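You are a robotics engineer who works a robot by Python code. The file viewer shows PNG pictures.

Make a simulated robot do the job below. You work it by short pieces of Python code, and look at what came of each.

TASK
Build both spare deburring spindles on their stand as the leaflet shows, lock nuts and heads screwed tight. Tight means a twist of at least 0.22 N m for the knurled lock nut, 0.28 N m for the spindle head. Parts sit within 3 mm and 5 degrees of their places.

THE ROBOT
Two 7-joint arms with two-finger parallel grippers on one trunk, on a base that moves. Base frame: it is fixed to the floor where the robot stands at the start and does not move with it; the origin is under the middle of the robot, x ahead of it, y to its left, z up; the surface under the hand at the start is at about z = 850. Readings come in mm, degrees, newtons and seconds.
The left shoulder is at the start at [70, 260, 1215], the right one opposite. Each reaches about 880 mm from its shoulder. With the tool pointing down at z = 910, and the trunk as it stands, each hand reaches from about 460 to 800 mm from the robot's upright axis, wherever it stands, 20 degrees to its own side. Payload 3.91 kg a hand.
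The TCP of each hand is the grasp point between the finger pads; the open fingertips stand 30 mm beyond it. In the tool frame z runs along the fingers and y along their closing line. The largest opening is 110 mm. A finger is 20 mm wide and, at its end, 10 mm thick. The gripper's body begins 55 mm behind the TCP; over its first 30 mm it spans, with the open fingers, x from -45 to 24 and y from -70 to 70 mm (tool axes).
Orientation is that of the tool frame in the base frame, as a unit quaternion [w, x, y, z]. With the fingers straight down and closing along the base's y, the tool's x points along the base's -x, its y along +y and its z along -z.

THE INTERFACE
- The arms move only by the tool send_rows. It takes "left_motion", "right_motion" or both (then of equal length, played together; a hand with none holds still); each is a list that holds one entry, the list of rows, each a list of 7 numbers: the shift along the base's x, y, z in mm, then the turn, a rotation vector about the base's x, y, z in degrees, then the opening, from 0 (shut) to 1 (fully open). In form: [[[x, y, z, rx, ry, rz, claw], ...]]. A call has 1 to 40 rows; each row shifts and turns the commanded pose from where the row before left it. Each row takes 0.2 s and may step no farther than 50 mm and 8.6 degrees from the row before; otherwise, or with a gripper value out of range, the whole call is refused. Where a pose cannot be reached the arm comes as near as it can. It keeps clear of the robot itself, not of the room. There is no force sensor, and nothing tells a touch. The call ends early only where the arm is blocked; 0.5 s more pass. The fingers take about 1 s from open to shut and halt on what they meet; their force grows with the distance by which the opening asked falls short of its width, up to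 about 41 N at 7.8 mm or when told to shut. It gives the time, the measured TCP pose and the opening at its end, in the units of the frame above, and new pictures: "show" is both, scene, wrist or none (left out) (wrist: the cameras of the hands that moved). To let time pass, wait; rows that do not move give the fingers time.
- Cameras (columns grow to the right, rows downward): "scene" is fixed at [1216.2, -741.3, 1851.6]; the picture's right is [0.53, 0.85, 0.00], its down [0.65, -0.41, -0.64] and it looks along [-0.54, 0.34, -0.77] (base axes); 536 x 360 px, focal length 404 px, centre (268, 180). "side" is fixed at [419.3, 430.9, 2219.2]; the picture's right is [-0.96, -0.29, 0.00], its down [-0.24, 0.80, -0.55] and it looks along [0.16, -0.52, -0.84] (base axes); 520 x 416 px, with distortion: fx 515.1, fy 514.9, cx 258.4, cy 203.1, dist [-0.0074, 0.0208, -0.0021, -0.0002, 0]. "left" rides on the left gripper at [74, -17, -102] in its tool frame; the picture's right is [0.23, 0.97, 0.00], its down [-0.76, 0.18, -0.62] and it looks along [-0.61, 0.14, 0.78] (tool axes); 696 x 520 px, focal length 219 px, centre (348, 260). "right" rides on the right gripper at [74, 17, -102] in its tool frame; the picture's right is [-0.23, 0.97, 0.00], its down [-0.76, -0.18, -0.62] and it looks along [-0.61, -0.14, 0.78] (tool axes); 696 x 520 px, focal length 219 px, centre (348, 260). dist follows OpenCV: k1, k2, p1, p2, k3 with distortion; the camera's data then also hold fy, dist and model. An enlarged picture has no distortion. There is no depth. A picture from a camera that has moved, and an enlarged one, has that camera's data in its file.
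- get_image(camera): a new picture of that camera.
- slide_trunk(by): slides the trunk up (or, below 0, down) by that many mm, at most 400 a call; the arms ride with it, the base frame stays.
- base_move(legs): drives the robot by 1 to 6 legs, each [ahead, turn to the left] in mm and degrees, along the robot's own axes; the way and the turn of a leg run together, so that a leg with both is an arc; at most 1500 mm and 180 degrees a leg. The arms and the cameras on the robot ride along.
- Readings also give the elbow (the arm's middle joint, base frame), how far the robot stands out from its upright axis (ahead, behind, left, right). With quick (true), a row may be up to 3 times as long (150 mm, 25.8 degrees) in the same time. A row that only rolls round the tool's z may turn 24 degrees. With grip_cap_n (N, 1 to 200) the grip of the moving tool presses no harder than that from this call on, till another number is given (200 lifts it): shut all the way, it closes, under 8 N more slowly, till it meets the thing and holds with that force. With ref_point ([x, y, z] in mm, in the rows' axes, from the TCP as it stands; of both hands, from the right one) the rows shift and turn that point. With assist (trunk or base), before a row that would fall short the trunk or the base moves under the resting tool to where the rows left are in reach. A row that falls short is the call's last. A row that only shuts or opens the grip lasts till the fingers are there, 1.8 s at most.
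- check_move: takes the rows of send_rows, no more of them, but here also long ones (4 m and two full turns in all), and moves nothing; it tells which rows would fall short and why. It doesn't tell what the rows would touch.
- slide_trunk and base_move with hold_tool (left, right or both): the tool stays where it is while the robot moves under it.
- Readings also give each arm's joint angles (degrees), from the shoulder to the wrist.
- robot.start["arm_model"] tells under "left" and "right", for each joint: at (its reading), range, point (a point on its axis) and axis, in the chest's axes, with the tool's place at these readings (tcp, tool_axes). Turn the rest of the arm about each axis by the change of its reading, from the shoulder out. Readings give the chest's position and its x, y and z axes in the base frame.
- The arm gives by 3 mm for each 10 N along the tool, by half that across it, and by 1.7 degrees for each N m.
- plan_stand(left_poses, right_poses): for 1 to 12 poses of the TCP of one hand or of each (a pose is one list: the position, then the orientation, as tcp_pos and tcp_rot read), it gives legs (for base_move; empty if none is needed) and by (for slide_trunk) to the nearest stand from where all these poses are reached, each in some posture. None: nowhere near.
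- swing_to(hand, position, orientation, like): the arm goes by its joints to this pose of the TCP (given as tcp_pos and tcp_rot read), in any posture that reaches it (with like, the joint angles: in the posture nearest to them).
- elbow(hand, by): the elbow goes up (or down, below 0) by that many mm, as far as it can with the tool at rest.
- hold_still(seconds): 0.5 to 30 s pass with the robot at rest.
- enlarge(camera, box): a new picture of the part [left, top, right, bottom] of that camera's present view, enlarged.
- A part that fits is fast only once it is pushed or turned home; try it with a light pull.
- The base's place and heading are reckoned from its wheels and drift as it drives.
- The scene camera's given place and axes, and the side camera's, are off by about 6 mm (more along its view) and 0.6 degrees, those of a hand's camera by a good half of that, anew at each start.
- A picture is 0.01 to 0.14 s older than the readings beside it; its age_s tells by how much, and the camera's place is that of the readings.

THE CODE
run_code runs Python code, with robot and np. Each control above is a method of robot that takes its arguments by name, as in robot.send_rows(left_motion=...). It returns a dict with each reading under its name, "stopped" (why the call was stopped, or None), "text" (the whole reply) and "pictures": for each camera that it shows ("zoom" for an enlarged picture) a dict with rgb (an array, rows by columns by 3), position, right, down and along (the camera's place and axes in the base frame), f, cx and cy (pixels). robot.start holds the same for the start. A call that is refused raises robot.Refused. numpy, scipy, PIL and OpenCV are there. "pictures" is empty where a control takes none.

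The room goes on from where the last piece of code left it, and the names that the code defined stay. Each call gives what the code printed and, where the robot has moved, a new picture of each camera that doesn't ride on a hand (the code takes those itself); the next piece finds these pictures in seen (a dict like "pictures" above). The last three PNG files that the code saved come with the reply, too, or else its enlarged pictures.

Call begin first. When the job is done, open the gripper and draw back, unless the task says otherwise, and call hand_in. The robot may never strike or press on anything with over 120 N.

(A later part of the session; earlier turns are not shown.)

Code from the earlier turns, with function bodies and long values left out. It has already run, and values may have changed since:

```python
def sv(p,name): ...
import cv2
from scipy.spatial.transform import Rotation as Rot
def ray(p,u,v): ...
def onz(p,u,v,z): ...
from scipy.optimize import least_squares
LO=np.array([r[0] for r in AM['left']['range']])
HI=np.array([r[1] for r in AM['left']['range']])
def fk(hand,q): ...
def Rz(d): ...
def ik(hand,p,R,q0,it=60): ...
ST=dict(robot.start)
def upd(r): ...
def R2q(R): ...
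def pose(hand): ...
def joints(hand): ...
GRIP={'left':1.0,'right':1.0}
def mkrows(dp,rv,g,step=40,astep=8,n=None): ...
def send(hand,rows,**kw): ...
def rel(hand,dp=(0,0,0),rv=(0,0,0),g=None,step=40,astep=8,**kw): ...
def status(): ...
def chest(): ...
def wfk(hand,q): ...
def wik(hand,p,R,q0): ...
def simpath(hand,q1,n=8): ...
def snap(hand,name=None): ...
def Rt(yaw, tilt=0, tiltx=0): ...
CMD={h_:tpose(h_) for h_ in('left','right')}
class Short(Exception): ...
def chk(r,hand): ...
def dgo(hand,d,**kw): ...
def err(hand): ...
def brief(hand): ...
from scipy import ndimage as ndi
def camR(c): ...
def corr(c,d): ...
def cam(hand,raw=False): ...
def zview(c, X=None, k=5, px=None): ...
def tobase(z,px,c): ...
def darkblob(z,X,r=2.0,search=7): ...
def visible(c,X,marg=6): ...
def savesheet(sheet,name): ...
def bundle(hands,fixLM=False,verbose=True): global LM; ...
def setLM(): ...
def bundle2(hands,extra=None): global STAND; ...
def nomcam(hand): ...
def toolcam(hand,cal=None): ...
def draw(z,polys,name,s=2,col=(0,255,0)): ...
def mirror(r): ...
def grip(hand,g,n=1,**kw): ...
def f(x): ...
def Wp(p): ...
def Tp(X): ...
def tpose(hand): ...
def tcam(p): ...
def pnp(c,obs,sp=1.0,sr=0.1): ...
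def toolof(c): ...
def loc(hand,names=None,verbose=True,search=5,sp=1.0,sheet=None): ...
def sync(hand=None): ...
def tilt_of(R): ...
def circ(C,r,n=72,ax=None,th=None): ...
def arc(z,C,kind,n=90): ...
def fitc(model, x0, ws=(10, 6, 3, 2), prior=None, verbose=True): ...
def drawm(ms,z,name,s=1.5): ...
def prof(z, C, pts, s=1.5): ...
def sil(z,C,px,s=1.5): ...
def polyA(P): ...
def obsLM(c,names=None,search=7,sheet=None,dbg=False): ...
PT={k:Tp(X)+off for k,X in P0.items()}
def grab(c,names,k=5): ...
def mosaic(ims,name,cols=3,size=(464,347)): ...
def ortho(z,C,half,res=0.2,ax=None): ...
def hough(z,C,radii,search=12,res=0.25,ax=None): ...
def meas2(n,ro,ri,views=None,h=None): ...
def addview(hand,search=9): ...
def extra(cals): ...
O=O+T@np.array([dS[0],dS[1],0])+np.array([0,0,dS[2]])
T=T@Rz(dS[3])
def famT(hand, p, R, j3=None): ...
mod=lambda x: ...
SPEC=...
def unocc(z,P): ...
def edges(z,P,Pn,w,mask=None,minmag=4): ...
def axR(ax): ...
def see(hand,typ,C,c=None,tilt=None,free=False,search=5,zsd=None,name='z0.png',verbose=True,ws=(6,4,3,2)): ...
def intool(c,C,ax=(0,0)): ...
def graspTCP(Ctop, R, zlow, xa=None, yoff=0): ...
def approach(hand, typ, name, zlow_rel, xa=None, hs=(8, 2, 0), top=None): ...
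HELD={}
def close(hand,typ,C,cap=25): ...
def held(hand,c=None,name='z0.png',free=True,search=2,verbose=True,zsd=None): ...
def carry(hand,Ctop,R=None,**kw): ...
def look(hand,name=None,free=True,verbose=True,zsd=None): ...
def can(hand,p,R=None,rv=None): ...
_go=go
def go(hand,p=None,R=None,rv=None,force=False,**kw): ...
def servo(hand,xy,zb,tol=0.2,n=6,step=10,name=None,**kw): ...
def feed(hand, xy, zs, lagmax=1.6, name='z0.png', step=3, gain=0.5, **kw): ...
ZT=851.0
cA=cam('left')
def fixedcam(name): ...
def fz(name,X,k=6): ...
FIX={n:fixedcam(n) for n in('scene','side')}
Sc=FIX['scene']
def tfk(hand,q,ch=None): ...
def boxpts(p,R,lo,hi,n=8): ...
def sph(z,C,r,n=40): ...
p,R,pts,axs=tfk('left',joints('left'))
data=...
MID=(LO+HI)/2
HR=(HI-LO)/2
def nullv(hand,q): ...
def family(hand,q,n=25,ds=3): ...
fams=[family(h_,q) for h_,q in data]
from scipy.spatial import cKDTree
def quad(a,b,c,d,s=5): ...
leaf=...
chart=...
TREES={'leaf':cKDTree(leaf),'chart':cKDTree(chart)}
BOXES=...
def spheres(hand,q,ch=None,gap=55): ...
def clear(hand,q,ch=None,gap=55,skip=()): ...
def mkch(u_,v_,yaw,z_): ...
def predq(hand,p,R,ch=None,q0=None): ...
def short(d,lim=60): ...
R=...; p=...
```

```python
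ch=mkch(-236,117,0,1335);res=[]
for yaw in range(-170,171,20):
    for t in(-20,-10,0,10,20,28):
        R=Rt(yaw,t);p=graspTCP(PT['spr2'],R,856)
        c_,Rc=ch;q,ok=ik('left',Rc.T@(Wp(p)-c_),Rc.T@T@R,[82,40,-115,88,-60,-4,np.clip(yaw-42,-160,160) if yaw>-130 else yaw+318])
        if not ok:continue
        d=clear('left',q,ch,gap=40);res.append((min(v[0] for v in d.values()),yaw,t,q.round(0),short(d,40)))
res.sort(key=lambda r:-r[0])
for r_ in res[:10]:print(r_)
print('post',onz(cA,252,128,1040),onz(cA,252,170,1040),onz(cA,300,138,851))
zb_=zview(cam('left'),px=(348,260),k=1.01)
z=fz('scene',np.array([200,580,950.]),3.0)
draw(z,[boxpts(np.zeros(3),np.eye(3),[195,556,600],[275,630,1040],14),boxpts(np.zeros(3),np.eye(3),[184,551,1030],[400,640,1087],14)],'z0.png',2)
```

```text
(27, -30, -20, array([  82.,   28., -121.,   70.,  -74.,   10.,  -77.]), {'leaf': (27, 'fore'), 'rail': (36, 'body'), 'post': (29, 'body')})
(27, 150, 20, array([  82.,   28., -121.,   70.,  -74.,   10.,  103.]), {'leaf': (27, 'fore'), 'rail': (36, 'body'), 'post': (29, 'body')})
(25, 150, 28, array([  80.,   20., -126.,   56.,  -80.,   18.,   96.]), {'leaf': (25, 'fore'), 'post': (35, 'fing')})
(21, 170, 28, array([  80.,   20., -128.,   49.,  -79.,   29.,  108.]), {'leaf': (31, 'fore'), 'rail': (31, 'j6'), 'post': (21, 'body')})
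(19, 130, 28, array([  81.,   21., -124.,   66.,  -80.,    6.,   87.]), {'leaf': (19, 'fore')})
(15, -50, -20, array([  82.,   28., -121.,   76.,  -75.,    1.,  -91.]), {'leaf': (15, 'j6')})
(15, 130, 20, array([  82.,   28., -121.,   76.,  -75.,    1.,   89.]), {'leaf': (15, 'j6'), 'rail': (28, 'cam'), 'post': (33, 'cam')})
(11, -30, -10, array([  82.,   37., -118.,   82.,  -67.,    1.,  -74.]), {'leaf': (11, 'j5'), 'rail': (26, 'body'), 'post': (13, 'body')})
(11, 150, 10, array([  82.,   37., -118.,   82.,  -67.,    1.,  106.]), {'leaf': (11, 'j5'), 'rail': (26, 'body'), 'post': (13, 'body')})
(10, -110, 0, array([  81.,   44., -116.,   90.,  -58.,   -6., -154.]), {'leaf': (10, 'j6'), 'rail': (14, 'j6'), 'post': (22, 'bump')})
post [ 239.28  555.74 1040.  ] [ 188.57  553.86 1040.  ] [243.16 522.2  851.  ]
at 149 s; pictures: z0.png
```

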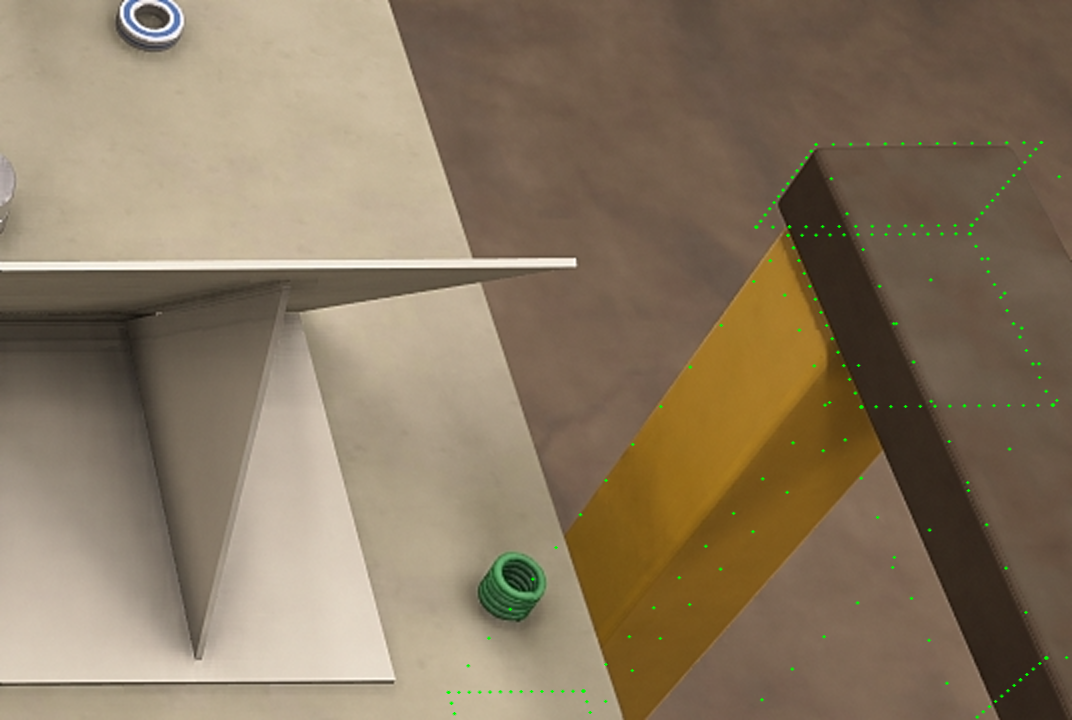

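```python
o,d=ray(Sc,300,55);print('chest bottom if front at u:',[(u_,(o+d*(u_-o[0])/d[0])[2].round()) for u_ in(-300,-250,-200)])
def pathclear(hand,p,R=None,rv=None,skip=('spL','spR'),n=None):
    p0,R0=CMD[hand];R=R0 if R is None else R
    if rv is None: rv=np.degrees(Rot.from_matrix(R@R0.T).as_rotvec())
    rv=np.array(rv,float);n=n or int(max(2,np.linalg.norm(p-p0)/25,np.linalg.norm(rv)/15))
    q=joints(hand);worst={};c_,Rc=chest();gap=max(ST[hand+'_finger_gap'],GRIP[hand]*110)
    for s in np.linspace(0,1,n+1)[1:]:
        pp=p0+(p-p0)*s;RR=Rot.from_rotvec(np.radians(rv*s)).as_matrix()@R0
        q,ok=ik(hand,Rc.T@(Wp(pp)-c_),Rc.T@T@RR,q,20)
        F=family(hand,q,5,4);qb=F[(np.abs((F-MID)/HR)**3).sum(1).argmin()]
        for qq in(q,qb):
            for k,v in clear(hand,qq,gap=gap,skip=skip).items():
                if k not in worst or v[0]<worst[k][0]:worst[k]=(*v,round(s,2))
        q=q+0.3*(qb-q)
    return worst
def go(hand,p=None,R=None,rv=None,force=False,minc=12,skip=('spL','spR'),**kw):
    p0,R0=CMD[hand];pp=p0 if p is None else np.array(p,float)
    big=np.linalg.norm(pp-p0)>25 or rv is not None or (R is not None and np.abs(R-R0).max()>0.1)
    if big and not force:
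        t=can(hand,pp,R,rv)
        if 'every row is in reach' not in t: print('NOT MOVED:',t);raise Short()
        w=pathclear(hand,pp,R,rv,skip)
        if short(w,minc):print('NOT MOVED, clearance',short(w));raise Short()
        if short(w,35):print('  near:',short(w,35))
    return _go(hand,p,R,rv=rv,**kw)
print(clear('right',joints('right')))
go('right',[-20,-140,1200],minc=0);brief('right')
go('left',[-20,400,1240],Rt(0));brief('left')
r=upd(robot.base_move(legs=[[180,0]]));sync();print(Tp(ST['chest position']),ST['robot x, y, heading']);brief('left');brief('right')
c=loc('right',search=9,sp=5);sv(c,'r.png')
```

```text
chest bottom if front at u: [(-300, np.float64(1149.0)), (-250, np.float64(1182.0)), (-200, np.float64(1216.0))]
{'leaf': (321, 'fing'), 'chart': (433, 'cam'), 'rail': (760, 'body'), 'post': (780, 'body'), 'wall': (32, 'elbow'), 'spL': (283, 'fing'), 'spR': (177, 'fing')}
right cmd [ -20. -140. 1200.] err [-0.8  -1.08  0.87] [0.18 0.03 0.03] gap 110.0 q [ 131.   39. -117.  135.  -68.   22.    2.] elb [-105. -359. 1528.] chest z 1334.3
left cmd [ -20.  400. 1240.] err [-0.58  0.99  1.17] [-0.3  -0.21  0.14] gap 49.9 q [ 137.   43. -117.  133.  -72.   29.   -3.] elb [-138.  617. 1540.] chest z 1335.3
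[-232.49  118.23 1335.37] [417.4, -144.5, -32.5]
left cmd [ 161.9  399.9 1238.9] err [-0.1  -0.51  0.09] [ 0.03  0.23 -0.11] gap 49.9 q [ 137.   43. -117.  133.  -72.   29.   -3.] elb [  48.  615. 1544.] chest z 1334.7
right cmd [ 162.2 -140.9 1200.1] err [-0.63  0.34 -0.41] [-0.08 -0.02 -0.02] gap 110.0 q [ 131.   39. -117.  135.  -68.   22.    2.] elb [  76. -360. 1532.] chest z 1334.7
loc ['s1', 's2', 's3', 'w1', 'w2', 'w3', 'w4'] shift [ 1.67 -0.41 -0.81] [ 0.01 -0.06  0.01] res 0.04
at 156 s; pictures: scene, side, r.png
```

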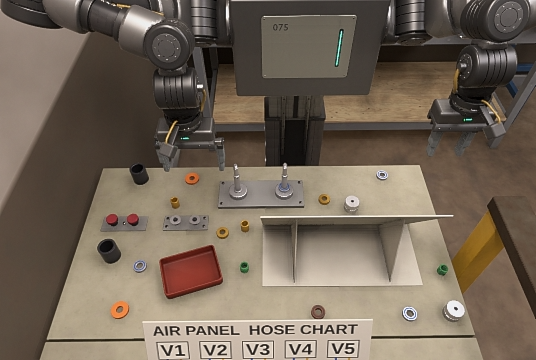

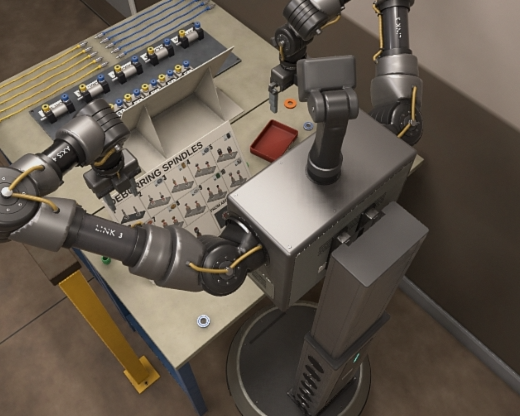

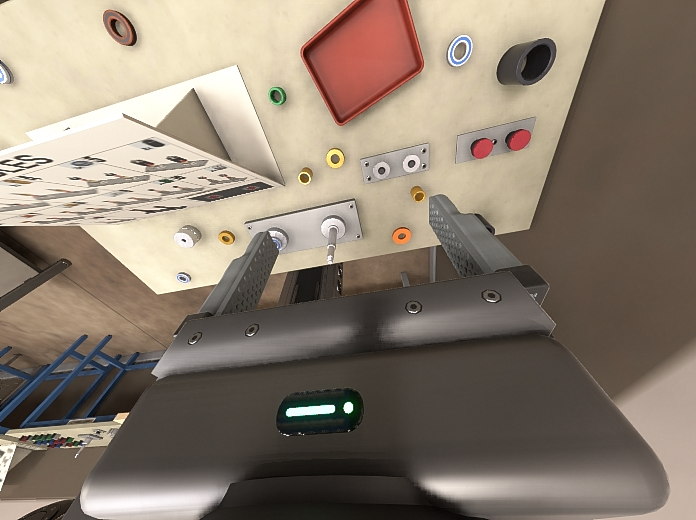

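```python
def refit(hand,search=9):
    global O,T
    c0=cam(hand);c=loc(hand,search=search,sp=6)
    if len(c.get('obs',[]))<3: print('refit failed');return
    Rr=camR(c)@camR(c0).T;yaw=np.degrees(np.arctan2(Rr[1,0],Rr[0,0]))*0.7
    Xw=Wp(c0['position']);T=T@Rz(-yaw);On=Xw-T@c['position'];O=np.array([On[0],On[1],O[2]]);sync()
refit('right')
grip('left',55/110)
go('left',[375,385,1200],Rt(0));brief('left')
go('left',[379,375,1000]);brief('left');print(short(clear('left',joints('left')),80))
C,ax,c=see('left','b',PT['b4']*[1,1,0]+[0,0,861],search=10);PT['b4']=C;sv(c,'l.png')
```

```text
loc ['s1', 's2', 's3', 'w1', 'w2', 'w3', 'w4'] shift [ 1.66 -0.38 -0.8 ] [ 0.01 -0.06  0.02] res 0.038
left cmd [ 375.  385. 1200.] err [-3.08 -1.34  0.67] [-0.17  0.19 -0.01] gap 54.7 q [ 120.   22. -127.   79.  -72.   32.  -37.] elb [ 156.  498. 1504.] chest z 1336.2
left cmd [ 379.  375. 1000.] err [-2.24  0.25 -0.03] [-0.17  0.19 -0.01] gap 54.7 q [  98.   22. -126.   76.  -60.   16.  -34.] elb [ 197.  494. 1368.] chest z 1335.2
{'leaf': (68, 'bump')}
fit [379.31 369.51 859.94] inl 0.92 med 0.09
at 160 s; pictures: scene, side, z0.png, l.png
```

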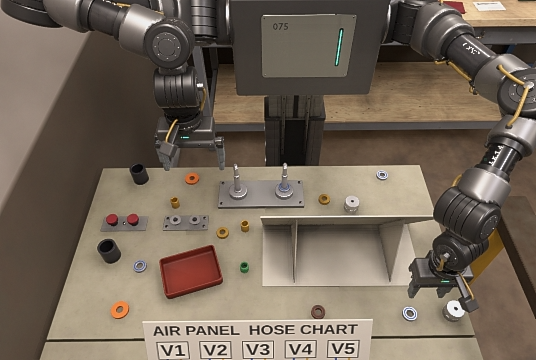

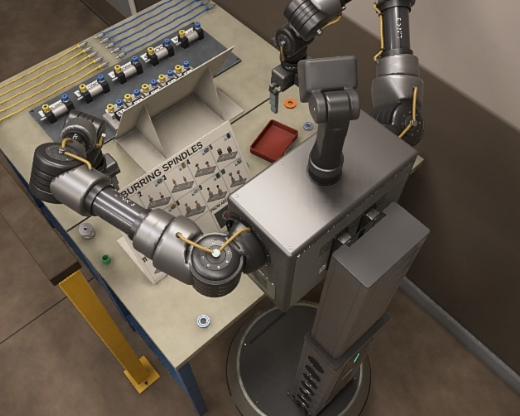

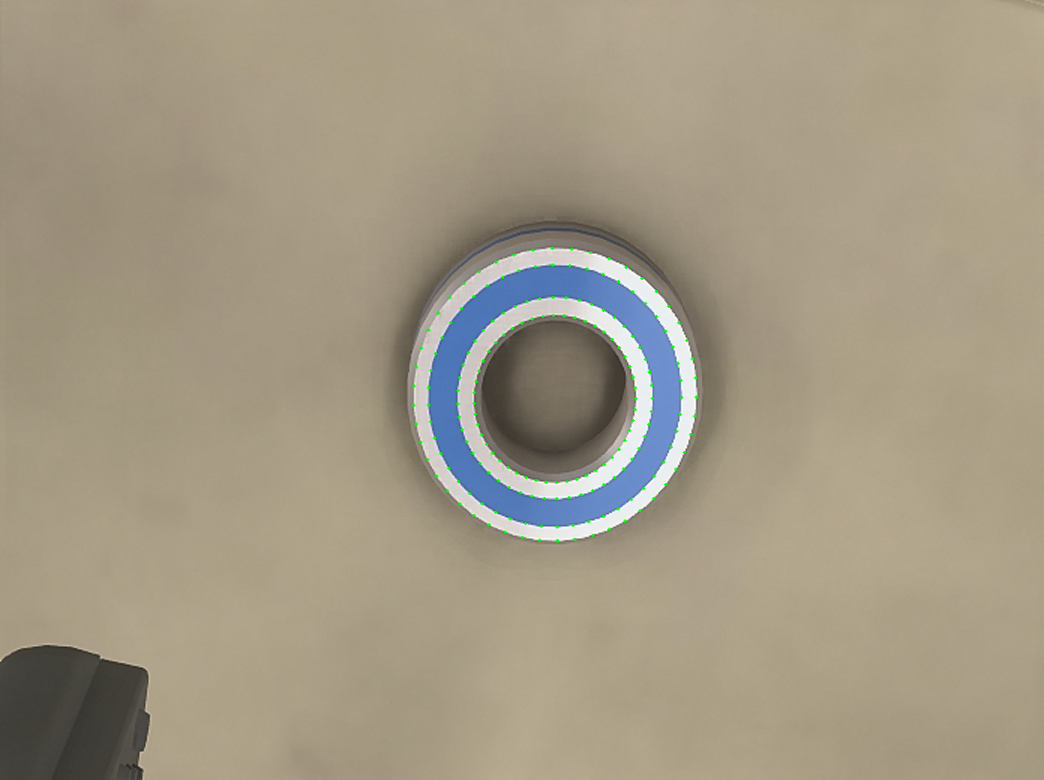

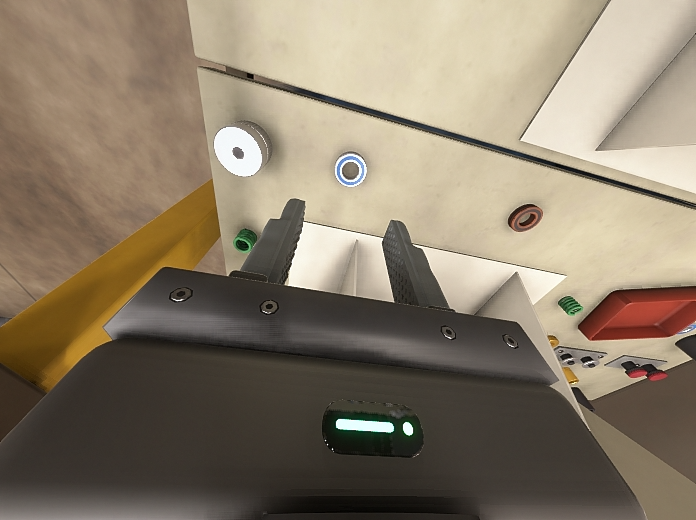

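```python
ZV={};grab(c,['h2','spr2','rust'],6)
mosaic([ZV[n][0] for n in('h2','spr2','rust')],'z1.png',3,(560,418))
go('left',graspTCP(PT['b4'],Rt(0),880));brief('left');print(short(clear('left',joints('left')),80))
C,c=approach('left','b','b4',-8.3,hs=(8,2,0));print(short(clear('left',joints('left')),80))
close('left','b',C,25)
dgo('left',[0,0,30],step=10);held('left');brief('left')
```

```text
left cmd [379.3 369.5 909.7] err [-3.18 -0.57 -0.33] [-0.17  0.19 -0.01] gap 54.7 q [  87.   19. -126.   66.  -55.   12.  -38.] elb [ 203.  473. 1300.] chest z 1335.6
{'leaf': (64, 'bump')}
 h 8 off [-0.4   0.43  0.06] part [378.84 369.89 860.82] q 0.87
 h 2 off [0.15 0.21 0.35] part [379.79 369.93 860.46] q 0.83
 h 0 off [ 0.15 -0.06 -0.18] part [378.52 369.39 861.04] q 0.88
{'leaf': (48, 'fore')}
closed gap 33.9 in tool [ 0.41  0.05 20.63] tilt [-0.1 -0. ] q 0.82
held top [379.62 369.76 890.46] tilt [ 0.02 -0.04] in tool [ 0.4   0.05 20.65] slip [-0.01  0.01  0.02] q 0.83 gap 33.9
left cmd [381.6 370.5 911.4] err [-2.65 -0.61  1.3 ] [-0.17  0.19 -0.01] gap 33.9 q [  87.   19. -125.   65.  -56.   12.  -39.] elb [ 202.  476. 1298.] chest z 1335.6
at 166 s; pictures: scene, side, z1.png, z0.png
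```

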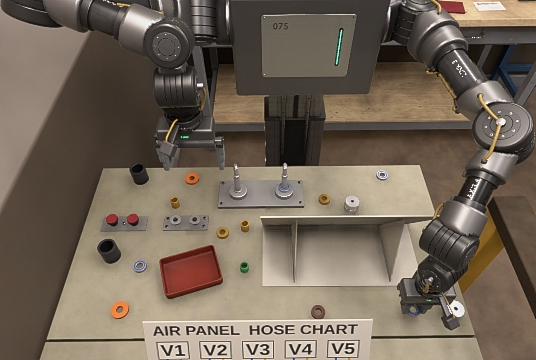

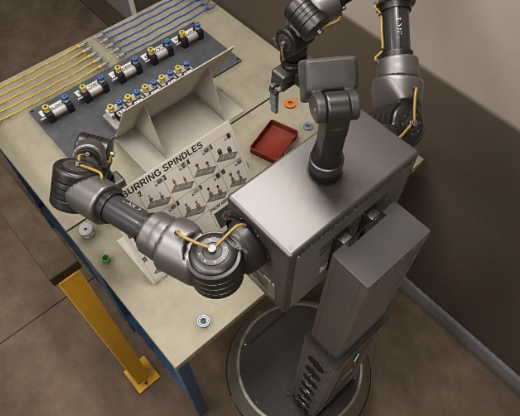

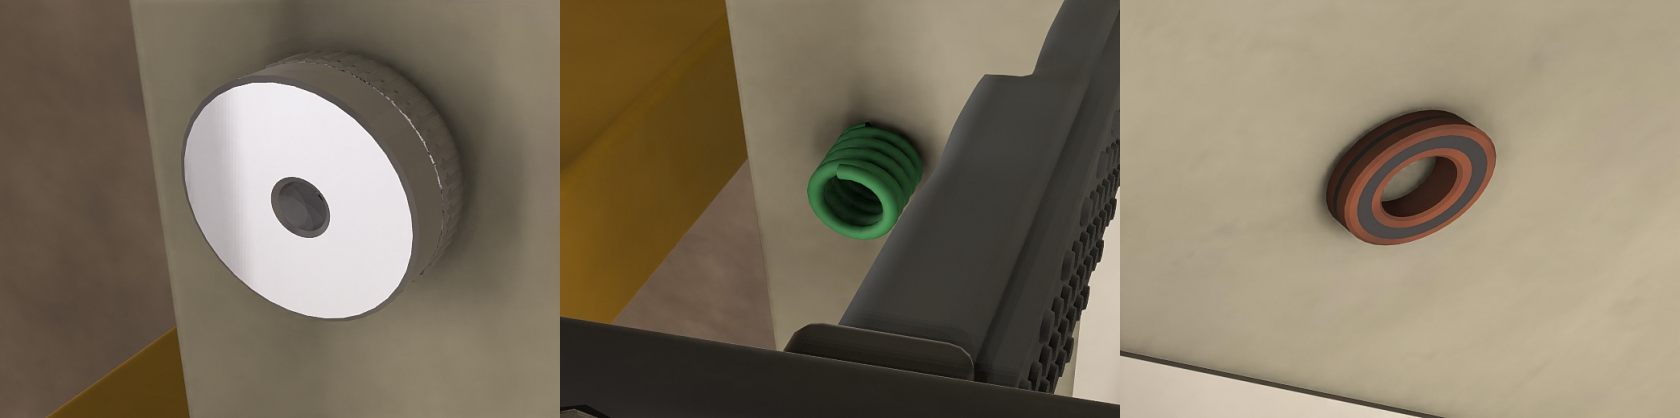

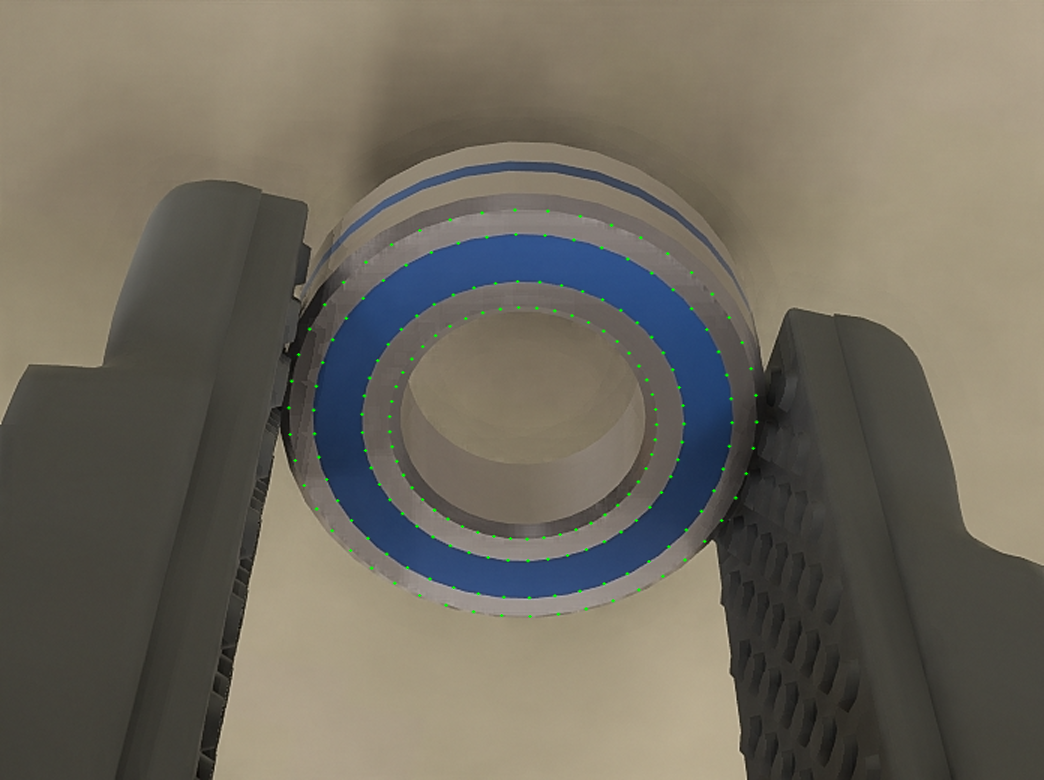

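```python
def basemove(legs):
    r=upd(robot.base_move(legs=legs));sync();print('base',Tp(ST['chest position']).round(0),round(ST['robot x, y, heading'][2]-np.degrees(np.arctan2(T[1,0],T[0,0])),1))
def setdown(hand,xy,openw,press=0.8,up=60):
    typ=HELD[hand][0];hgt=SPEC[typ]['h']
    carry(hand,[*xy,ZT+hgt+12]);
    p,R=toolof(cam(hand));p2,_=tpose(hand);top=(p*0.7+p2*0.3)+R@HELD[hand][1]
    dgo(hand,[0,0,ZT+hgt-press-top[2]],step=3)
    grip(hand,openw/110);HELD.pop(hand)
    dgo(hand,[0,0,up],step=20)
    C,ax,c=see(hand,typ,[top[0],top[1],ZT+hgt],search=4,verbose=False);print('set down at',C.round(1),'q',round(fitc.q,2));return C
go('left',[378,385,1200]);go('left',[330,400,1200])
basemove([[-180,0]])
go('left',[15,420,1050]);brief('left')
PT['b4']=setdown('left',[15,425],52)
```

```text
base [-408.  118. 1336.] 0.1
left cmd [  15.  420. 1050.] err [-5.24  1.61 -0.53] [-0.18 -0.32  0.06] gap 33.9 q [ 110.   44. -126.  127.  -64.   -1.  -12.] elb [ -58.  621. 1422.] chest z 1336.0
set down at [ 10.2 426.5 861.3] q 0.9
at 177 s; pictures: scene, side, z0.png
```

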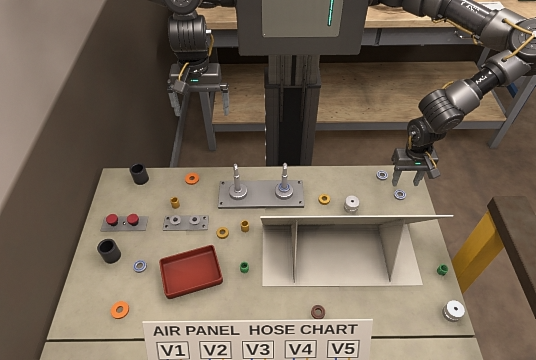

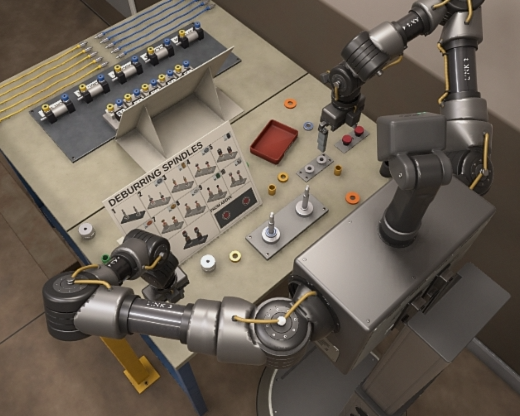

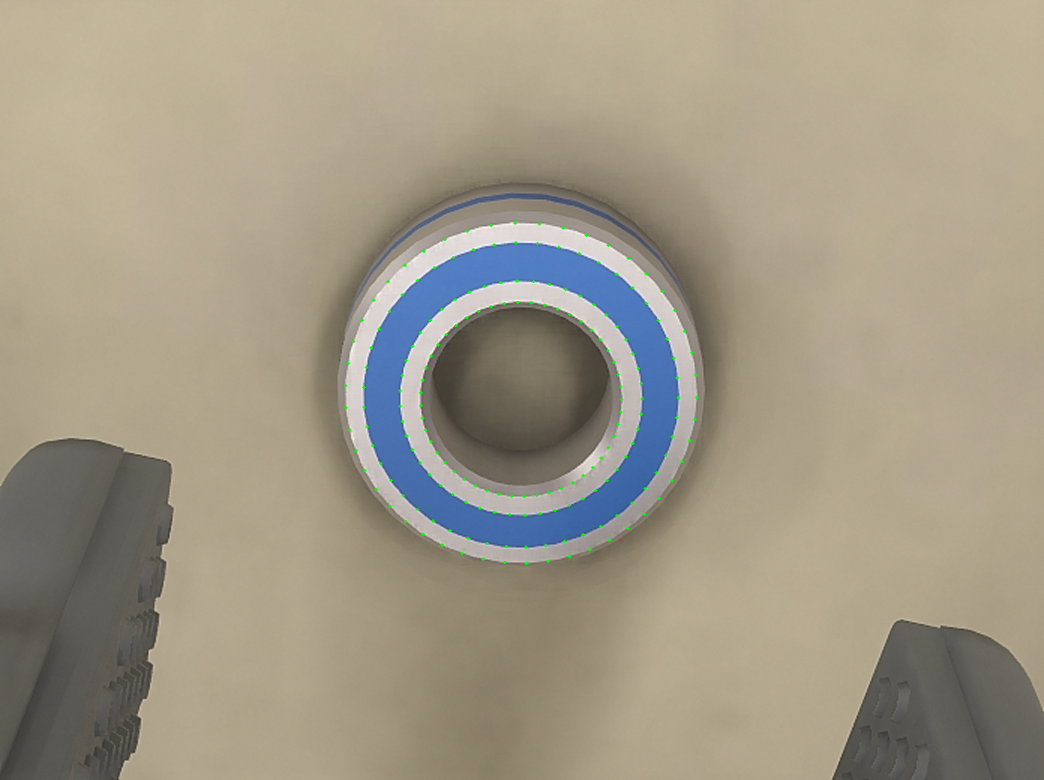

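```python
ZV={}
go('left',[0,260,1020],Rt(0));sync();refit('left');c=loc('left');grab(c,['h1','nut2'],6)
go('left',[0,170,1040],Rt(60));c=loc('left');grab(c,['h1','nut2'],6);sv(c,'l.png')
PT['h1'][2]=887
x,im=meas2('h1',20.7,4.8);x2,im2=meas2('nut2',16.5,8.8)
C=x[:3];z=ZV['h1'][0]
mosaic(im+im2,'z0.png',2,(696,520))
```

```text
loc ['s1', 's2', 's3', 's4'] shift [-2.77  0.79  0.41] [ 0.02 -0.03  0.06] res 0.005
loc ['s1', 's2', 's3', 's4'] shift [-0.04  0.    0.28] [0.02 0.01 0.03] res 0.003
loc ['s1', 's4'] shift [ 1.83 -0.89  0.16] [-0.01  0.1   0.06] res 0.002
h1 fit [ 51.1  269.56 886.5   20.28   5.28] inl 0.82 med 0.34
nut2 fit [ 22.14 192.29 862.76  16.48   8.85] inl 0.91 med 0.11
at 181 s; pictures: scene, side, l.png, z0.png
```

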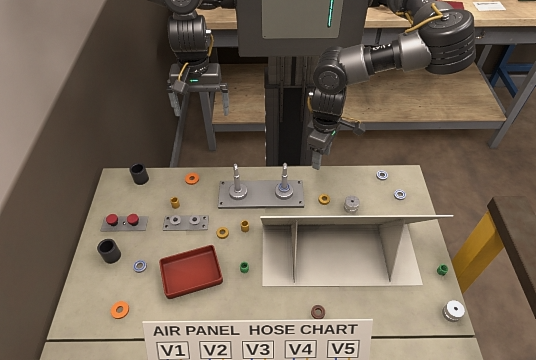

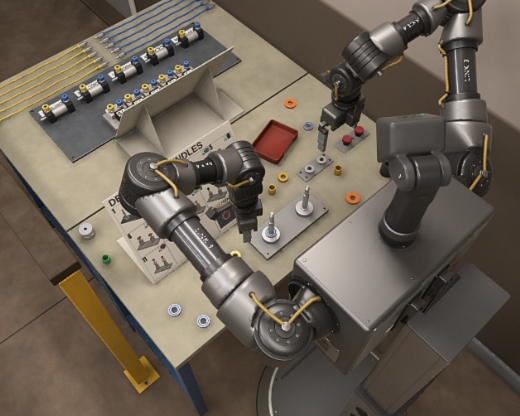

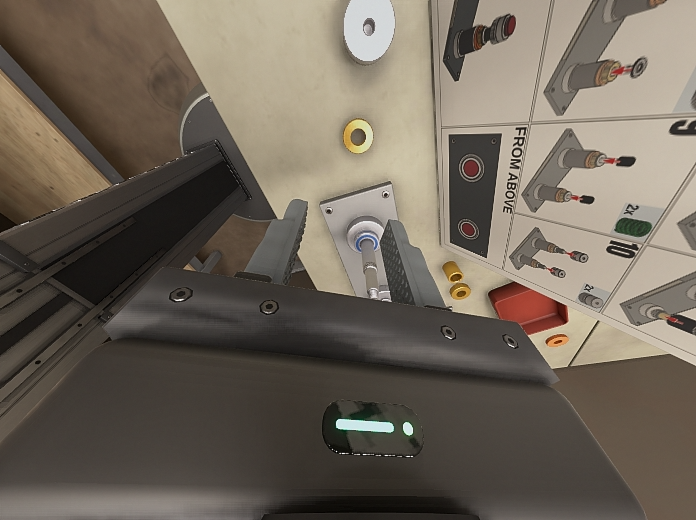

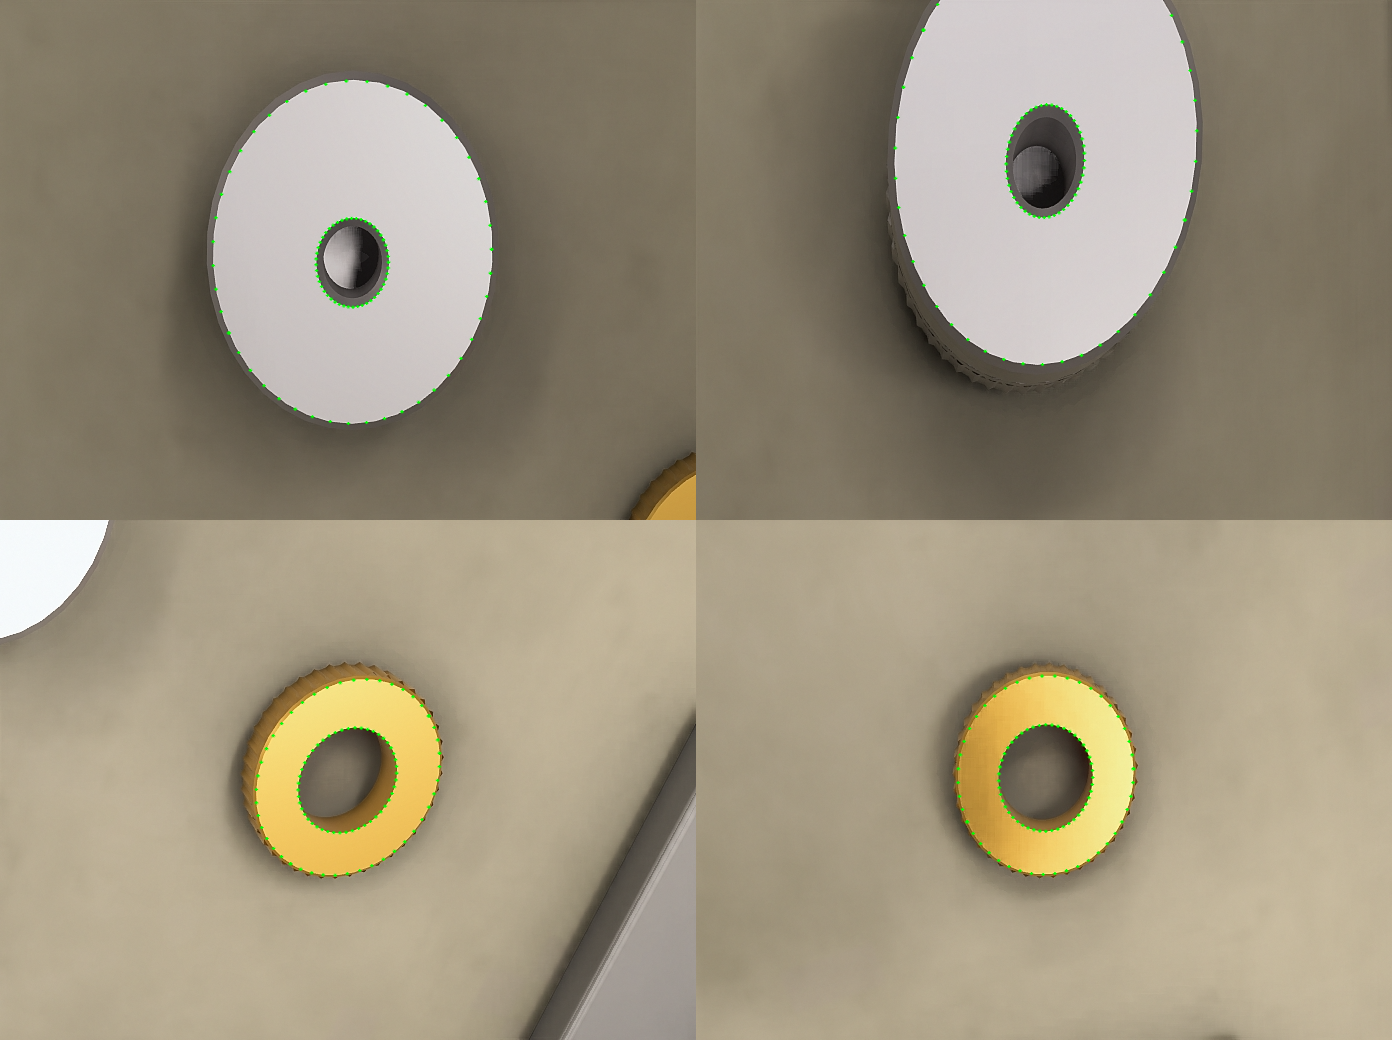

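```python
SPEC['h']=dict(h=36,ro=21.3,circ=[(0,20.24,'all'),(0,5.29,'all')]);SPEC['nut']['h']=12;SPEC['sp']['h']=30;SPEC['or']['h']=7
SPEC['nut']['circ']=[(0,16.48,'all'),(0,8.84,'all')]
grip('left',62/110)
go('left',[20,300,1150],Rt(0));go('left',[150,430,1220],Rt(-80))
basemove([[180,0]]);refit('right')
go('left',[378,465,1200],Rt(-80));sync('left')
go('left',[378,470,1000],Rt(-85));brief('left');print(short(clear('left',joints('left')),80))
C,ax,c=see('left','h',PT['h2']*[1,1,0]+[0,0,887],search=10);PT['h2']=C;sv(c,'l.png')
```

```text
base [-234.  118. 1338.] 0.1
loc ['s1', 's2', 's3', 'w1', 'w2', 'w3', 'w4'] shift [ 4.96 -0.57  0.51] [-0.02  0.02  0.09] res 0.03
  near: {'rail': (30, 'bump', np.float64(1.0))}
left cmd [ 378.  470. 1000.] err [-0.74  1.71  0.07] [0.26 0.   0.11] gap 61.8 q [  98.   32. -126.   73.  -61.   15. -132.] elb [ 174.  554. 1364.] chest z 1336.0
{'leaf': (56, 'body'), 'rail': (27, 'bump'), 'post': (79, 'body')}
fit [380.84 473.94 886.81] inl 0.93 med 0.15
at 192 s; pictures: scene, side, z0.png, l.png
```

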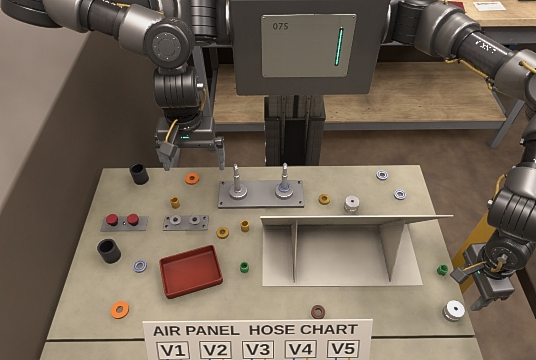

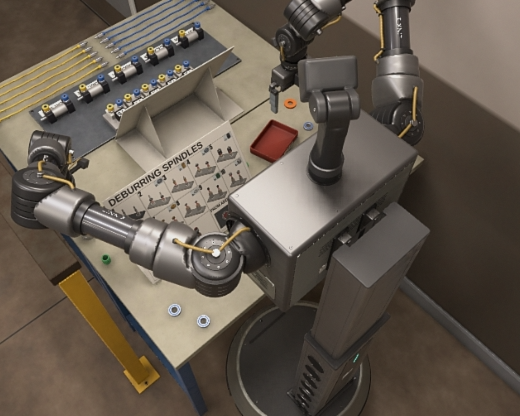

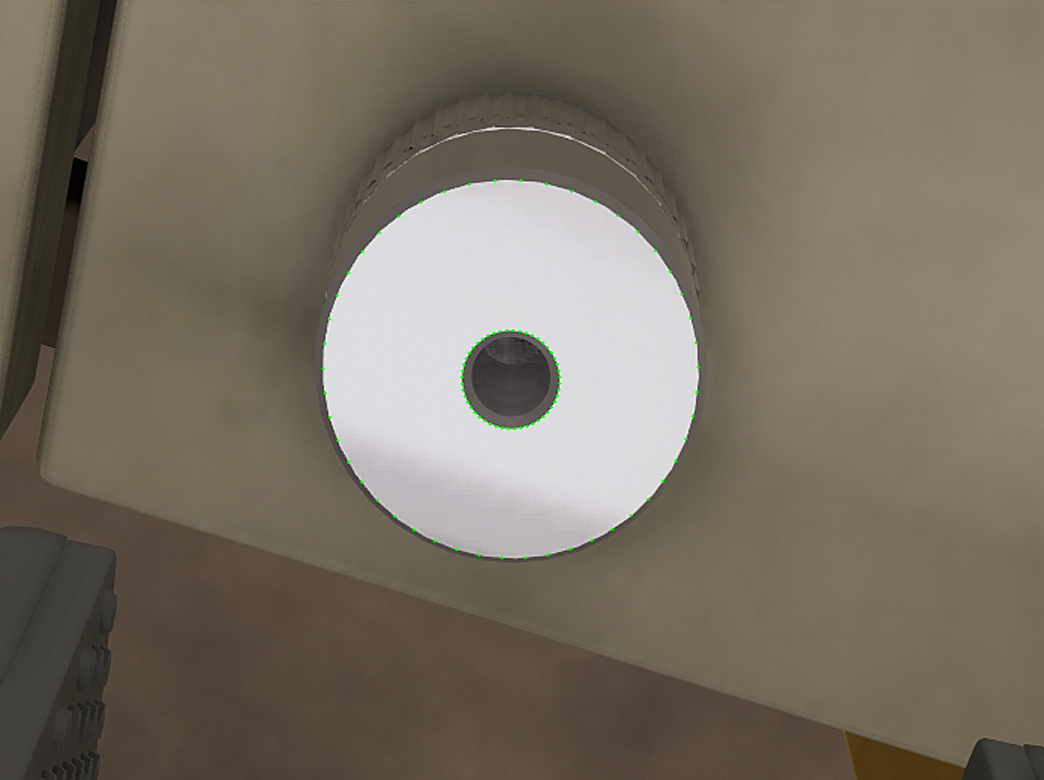

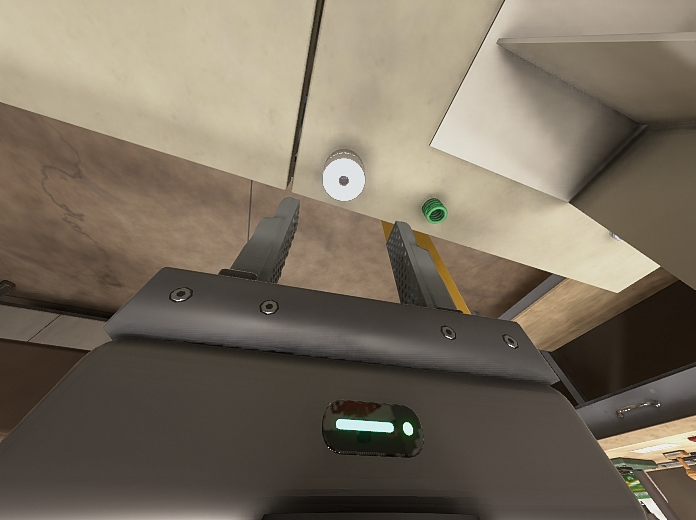

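```python
ZV={};grab(c,['spr2'],6)
go('left',graspTCP(PT['h2'],Rt(-85),895));c=cam('left');grab(c,['spr2'],6)
C,c=approach('left','h','h2',-17,hs=(15,0));print(short(clear('left',joints('left')),80))
close('left','h',C,25)
dgo('left',[0,-3,24],step=10);held('left');brief('left')
mosaic(ZV['spr2'],'z1.png',2,(696,520))
```

```text
near: {'rail': (26, 'bump', np.float64(1.0))}
 h 15 off [ 0.29 -0.05 -0.87] part [380.72 474.51 887.1 ] q 0.88
 h 0 off [ 0.8  -0.94 -0.67] part [381.14 473.77 886.68] q 0.91
{'leaf': (71, 'fore'), 'rail': (25, 'j6'), 'post': (76, 'body')}
closed gap 41.1 in tool [-0.5   0.04 13.05] tilt [ 0.  -0.1] q 0.88
held top [379.46 472.18 909.93] tilt [-0.02  0.11] in tool [-0.51  0.04 13.08] slip [-0.01 -0.    0.03] q 0.84 gap 41.1
left cmd [379.9 468.7 924.1] err [ 0.39  1.59 -1.4 ] [0.15 0.05 0.11] gap 41.1 q [  89.   28. -127.   65.  -55.   14. -134.] elb [ 183.  535. 1307.] chest z 1335.8
at 197 s; pictures: scene, side, z0.png, z1.png
```

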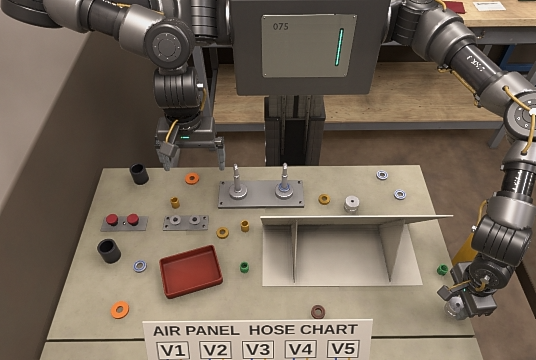

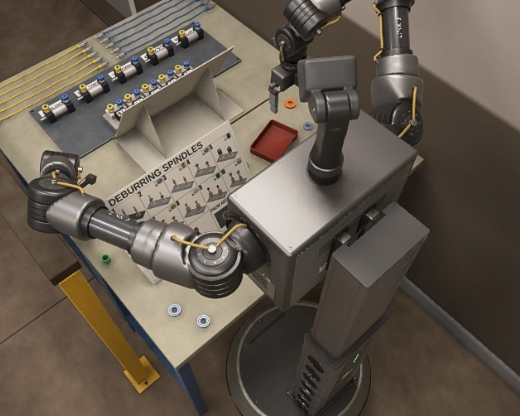

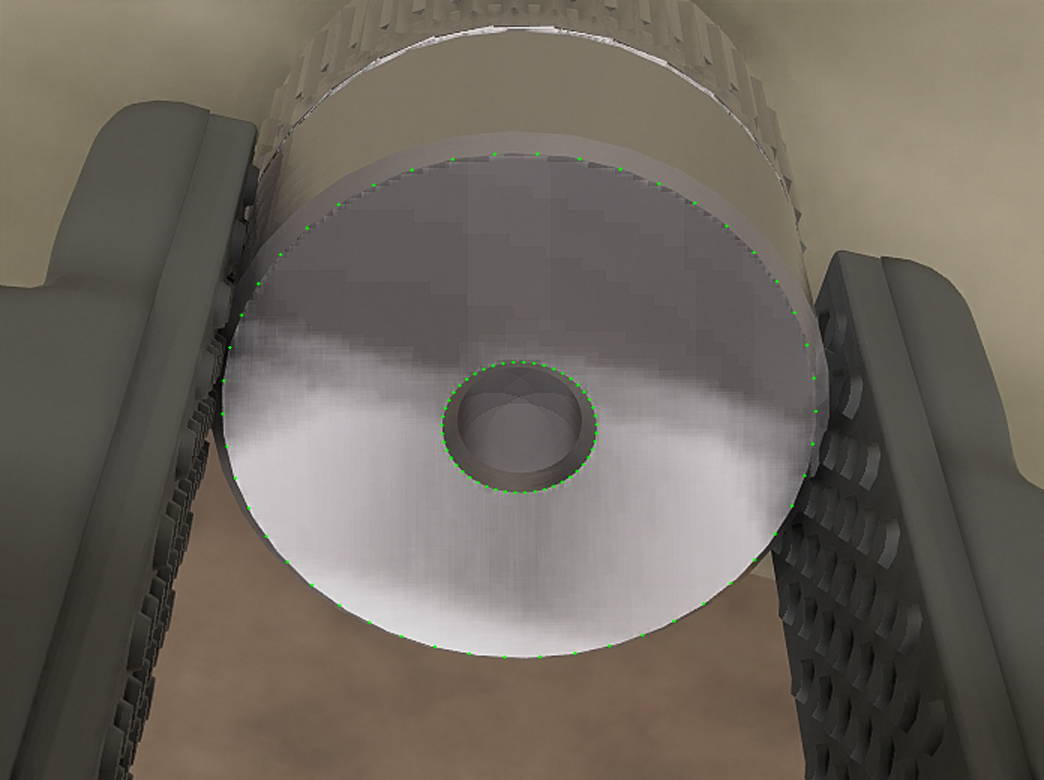

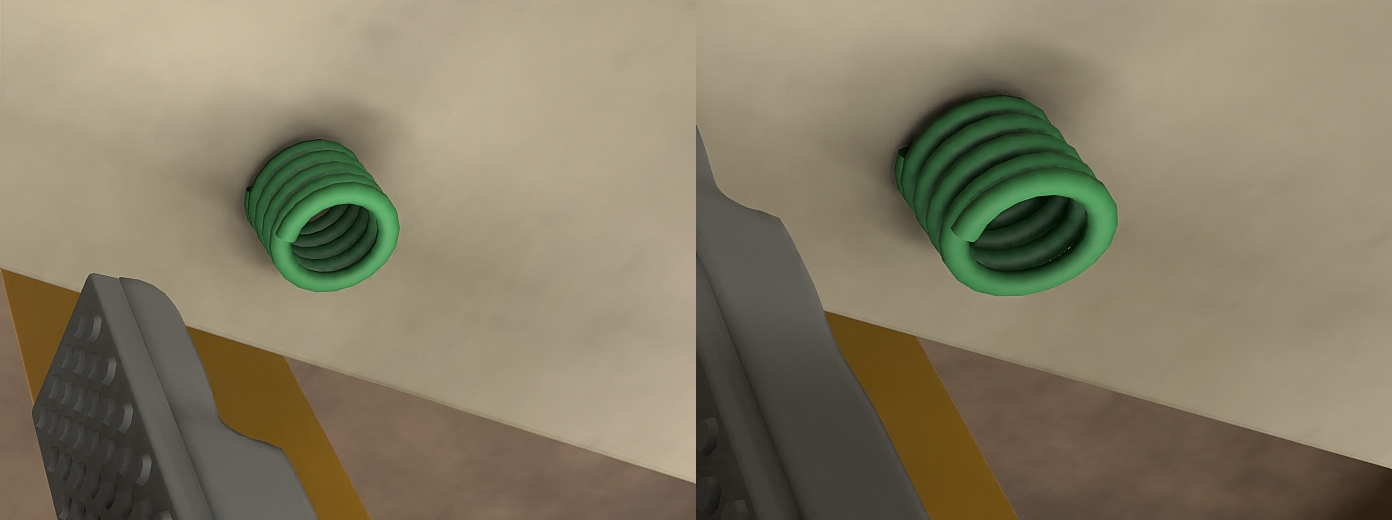

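```python
ZVs=ZV['spr2']
go('left',[378,462,1210]);go('left',[330,430,1220])
basemove([[-180,0]])
go('left',[-30,290,1050],Rt(0));sync('left');refit('left');brief('left')
PT['h2']=setdown('left',[-45,290],62)
```

```text
near: {'rail': (32, 'bump', np.float64(0.09))}
base [-409.  118. 1337.] -0.1
loc ['s1', 's2', 's4'] shift [-4.78  1.09  0.63] [-0.09  0.04 -0.12] res 0.008
left cmd [ -34.8  292.6 1049. ] err [ 0.48 -1.04  0.91] [ 0.1   0.03 -0.  ] gap 41.1 q [ 104.   24. -115.  134.  -67.   -4.   17.] elb [  12.  504. 1408.] chest z 1337.0
set down at [-45.7 290.9 886.6] q 0.91
at 210 s; pictures: scene, side, z0.png
```

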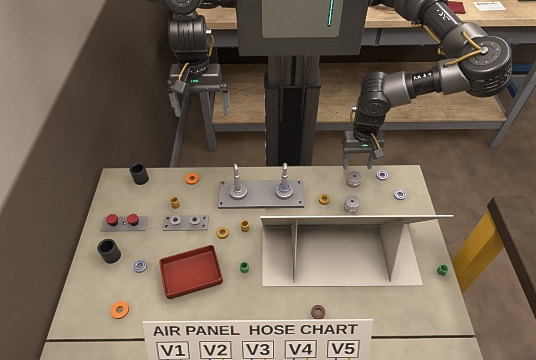

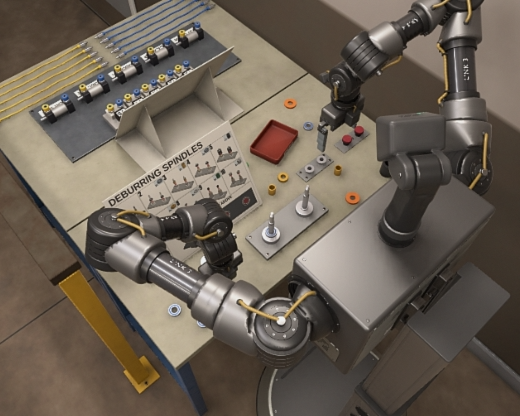

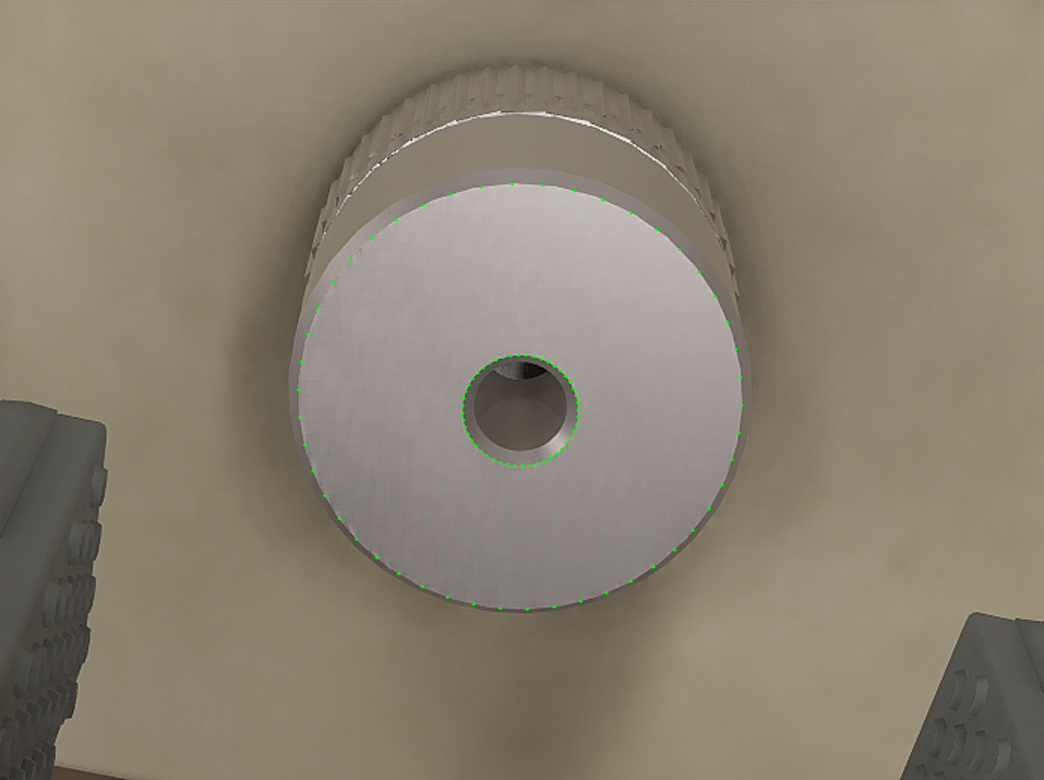

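```python
def greenmask(z):
    im=cv2.GaussianBlur(z['rgb'].astype(np.float32),(0,0),0.8);r,g,b=im[...,0],im[...,1],im[...,2]
    m=((g-r)/(g+12)>0.16)&(g>b)
    m=ndi.binary_closing(m,iterations=2);lab,n=ndi.label(m)
    if n==0:return m
    return lab==(1+np.argmax(ndi.sum(m,lab,range(1,n+1))))
def helix(C,ph,hp,ax=(0,0)):
    Rm,rw,H,N=hp;s=np.linspace(0,1,220);th=np.radians(ph)-2*np.pi*N*s
    P=np.stack([Rm*np.cos(th),Rm*np.sin(th),-rw-(H-2*rw)*s],1);return P@axR(ax).T+C
def outline(z):
    m=ndi.binary_fill_holes(greenmask(z));cs,_=cv2.findContours(m.astype(np.uint8),cv2.RETR_EXTERNAL,cv2.CHAIN_APPROX_NONE)
    return max(cs,key=len)[::3,0,:].astype(float)+.5
def hres(z,pts,C,ph,hp,ax=(0,0)):
    P=helix(C,ph,hp,ax);d=np.stack([(pts[:,0]-z['cx'])/z['f'],(pts[:,1]-z['cy'])/z['f'],np.ones(len(pts))],1)@camR(z).T;d/=np.linalg.norm(d,axis=1)[:,None]
    Q=P-z['position'];t=d@Q.T;return np.sqrt(np.maximum((Q**2).sum(1)[None]-t**2,0)).min(1)-hp[1]
ols=[outline(z) for z in ZVs];best=[]
for ph in range(0,360,45):
    f=lambda x:np.r_[np.concatenate([hres(z,o,[x[0],x[1],ZT+x[5]],x[2],[x[3],x[4],x[5],x[6]]) for z,o in zip(ZVs,ols)]),(x[4]-2)*10,(x[6]-5)*10]
    s=least_squares(f,[263,482,ph,9.5,2,25,5],loss='soft_l1',f_scale=0.2);best.append((s.cost,s.x))
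best.sort(key=lambda b:b[0])
for b in best[:4]:print(b)
x=best[0][1];mosaic([draw(z,[helix([x[0],x[1],ZT+x[5]],x[2],x[3:7])],None,1,(255,0,0)) for z in ZVs],'z1.png',2,(696,520))
```

```text
(np.float64(5.166180672672484), array([266.87, 481.44, 316.82,   9.55,   2.  ,  26.39,   5.4 ]))
(np.float64(5.206101599323232), array([266.34, 481.74, 271.39,   9.57,   2.01,  25.26,   5.06]))
(np.float64(7.402998656748092), array([267.31, 482.  ,  85.22,  11.73,   0.6 ,  27.51,   5.01]))
(np.float64(7.784644560293834), array([267.97, 481.93,  41.52,  11.94,   0.64,  27.29,   5.1 ]))
at 210 s; pictures: z1.png
```

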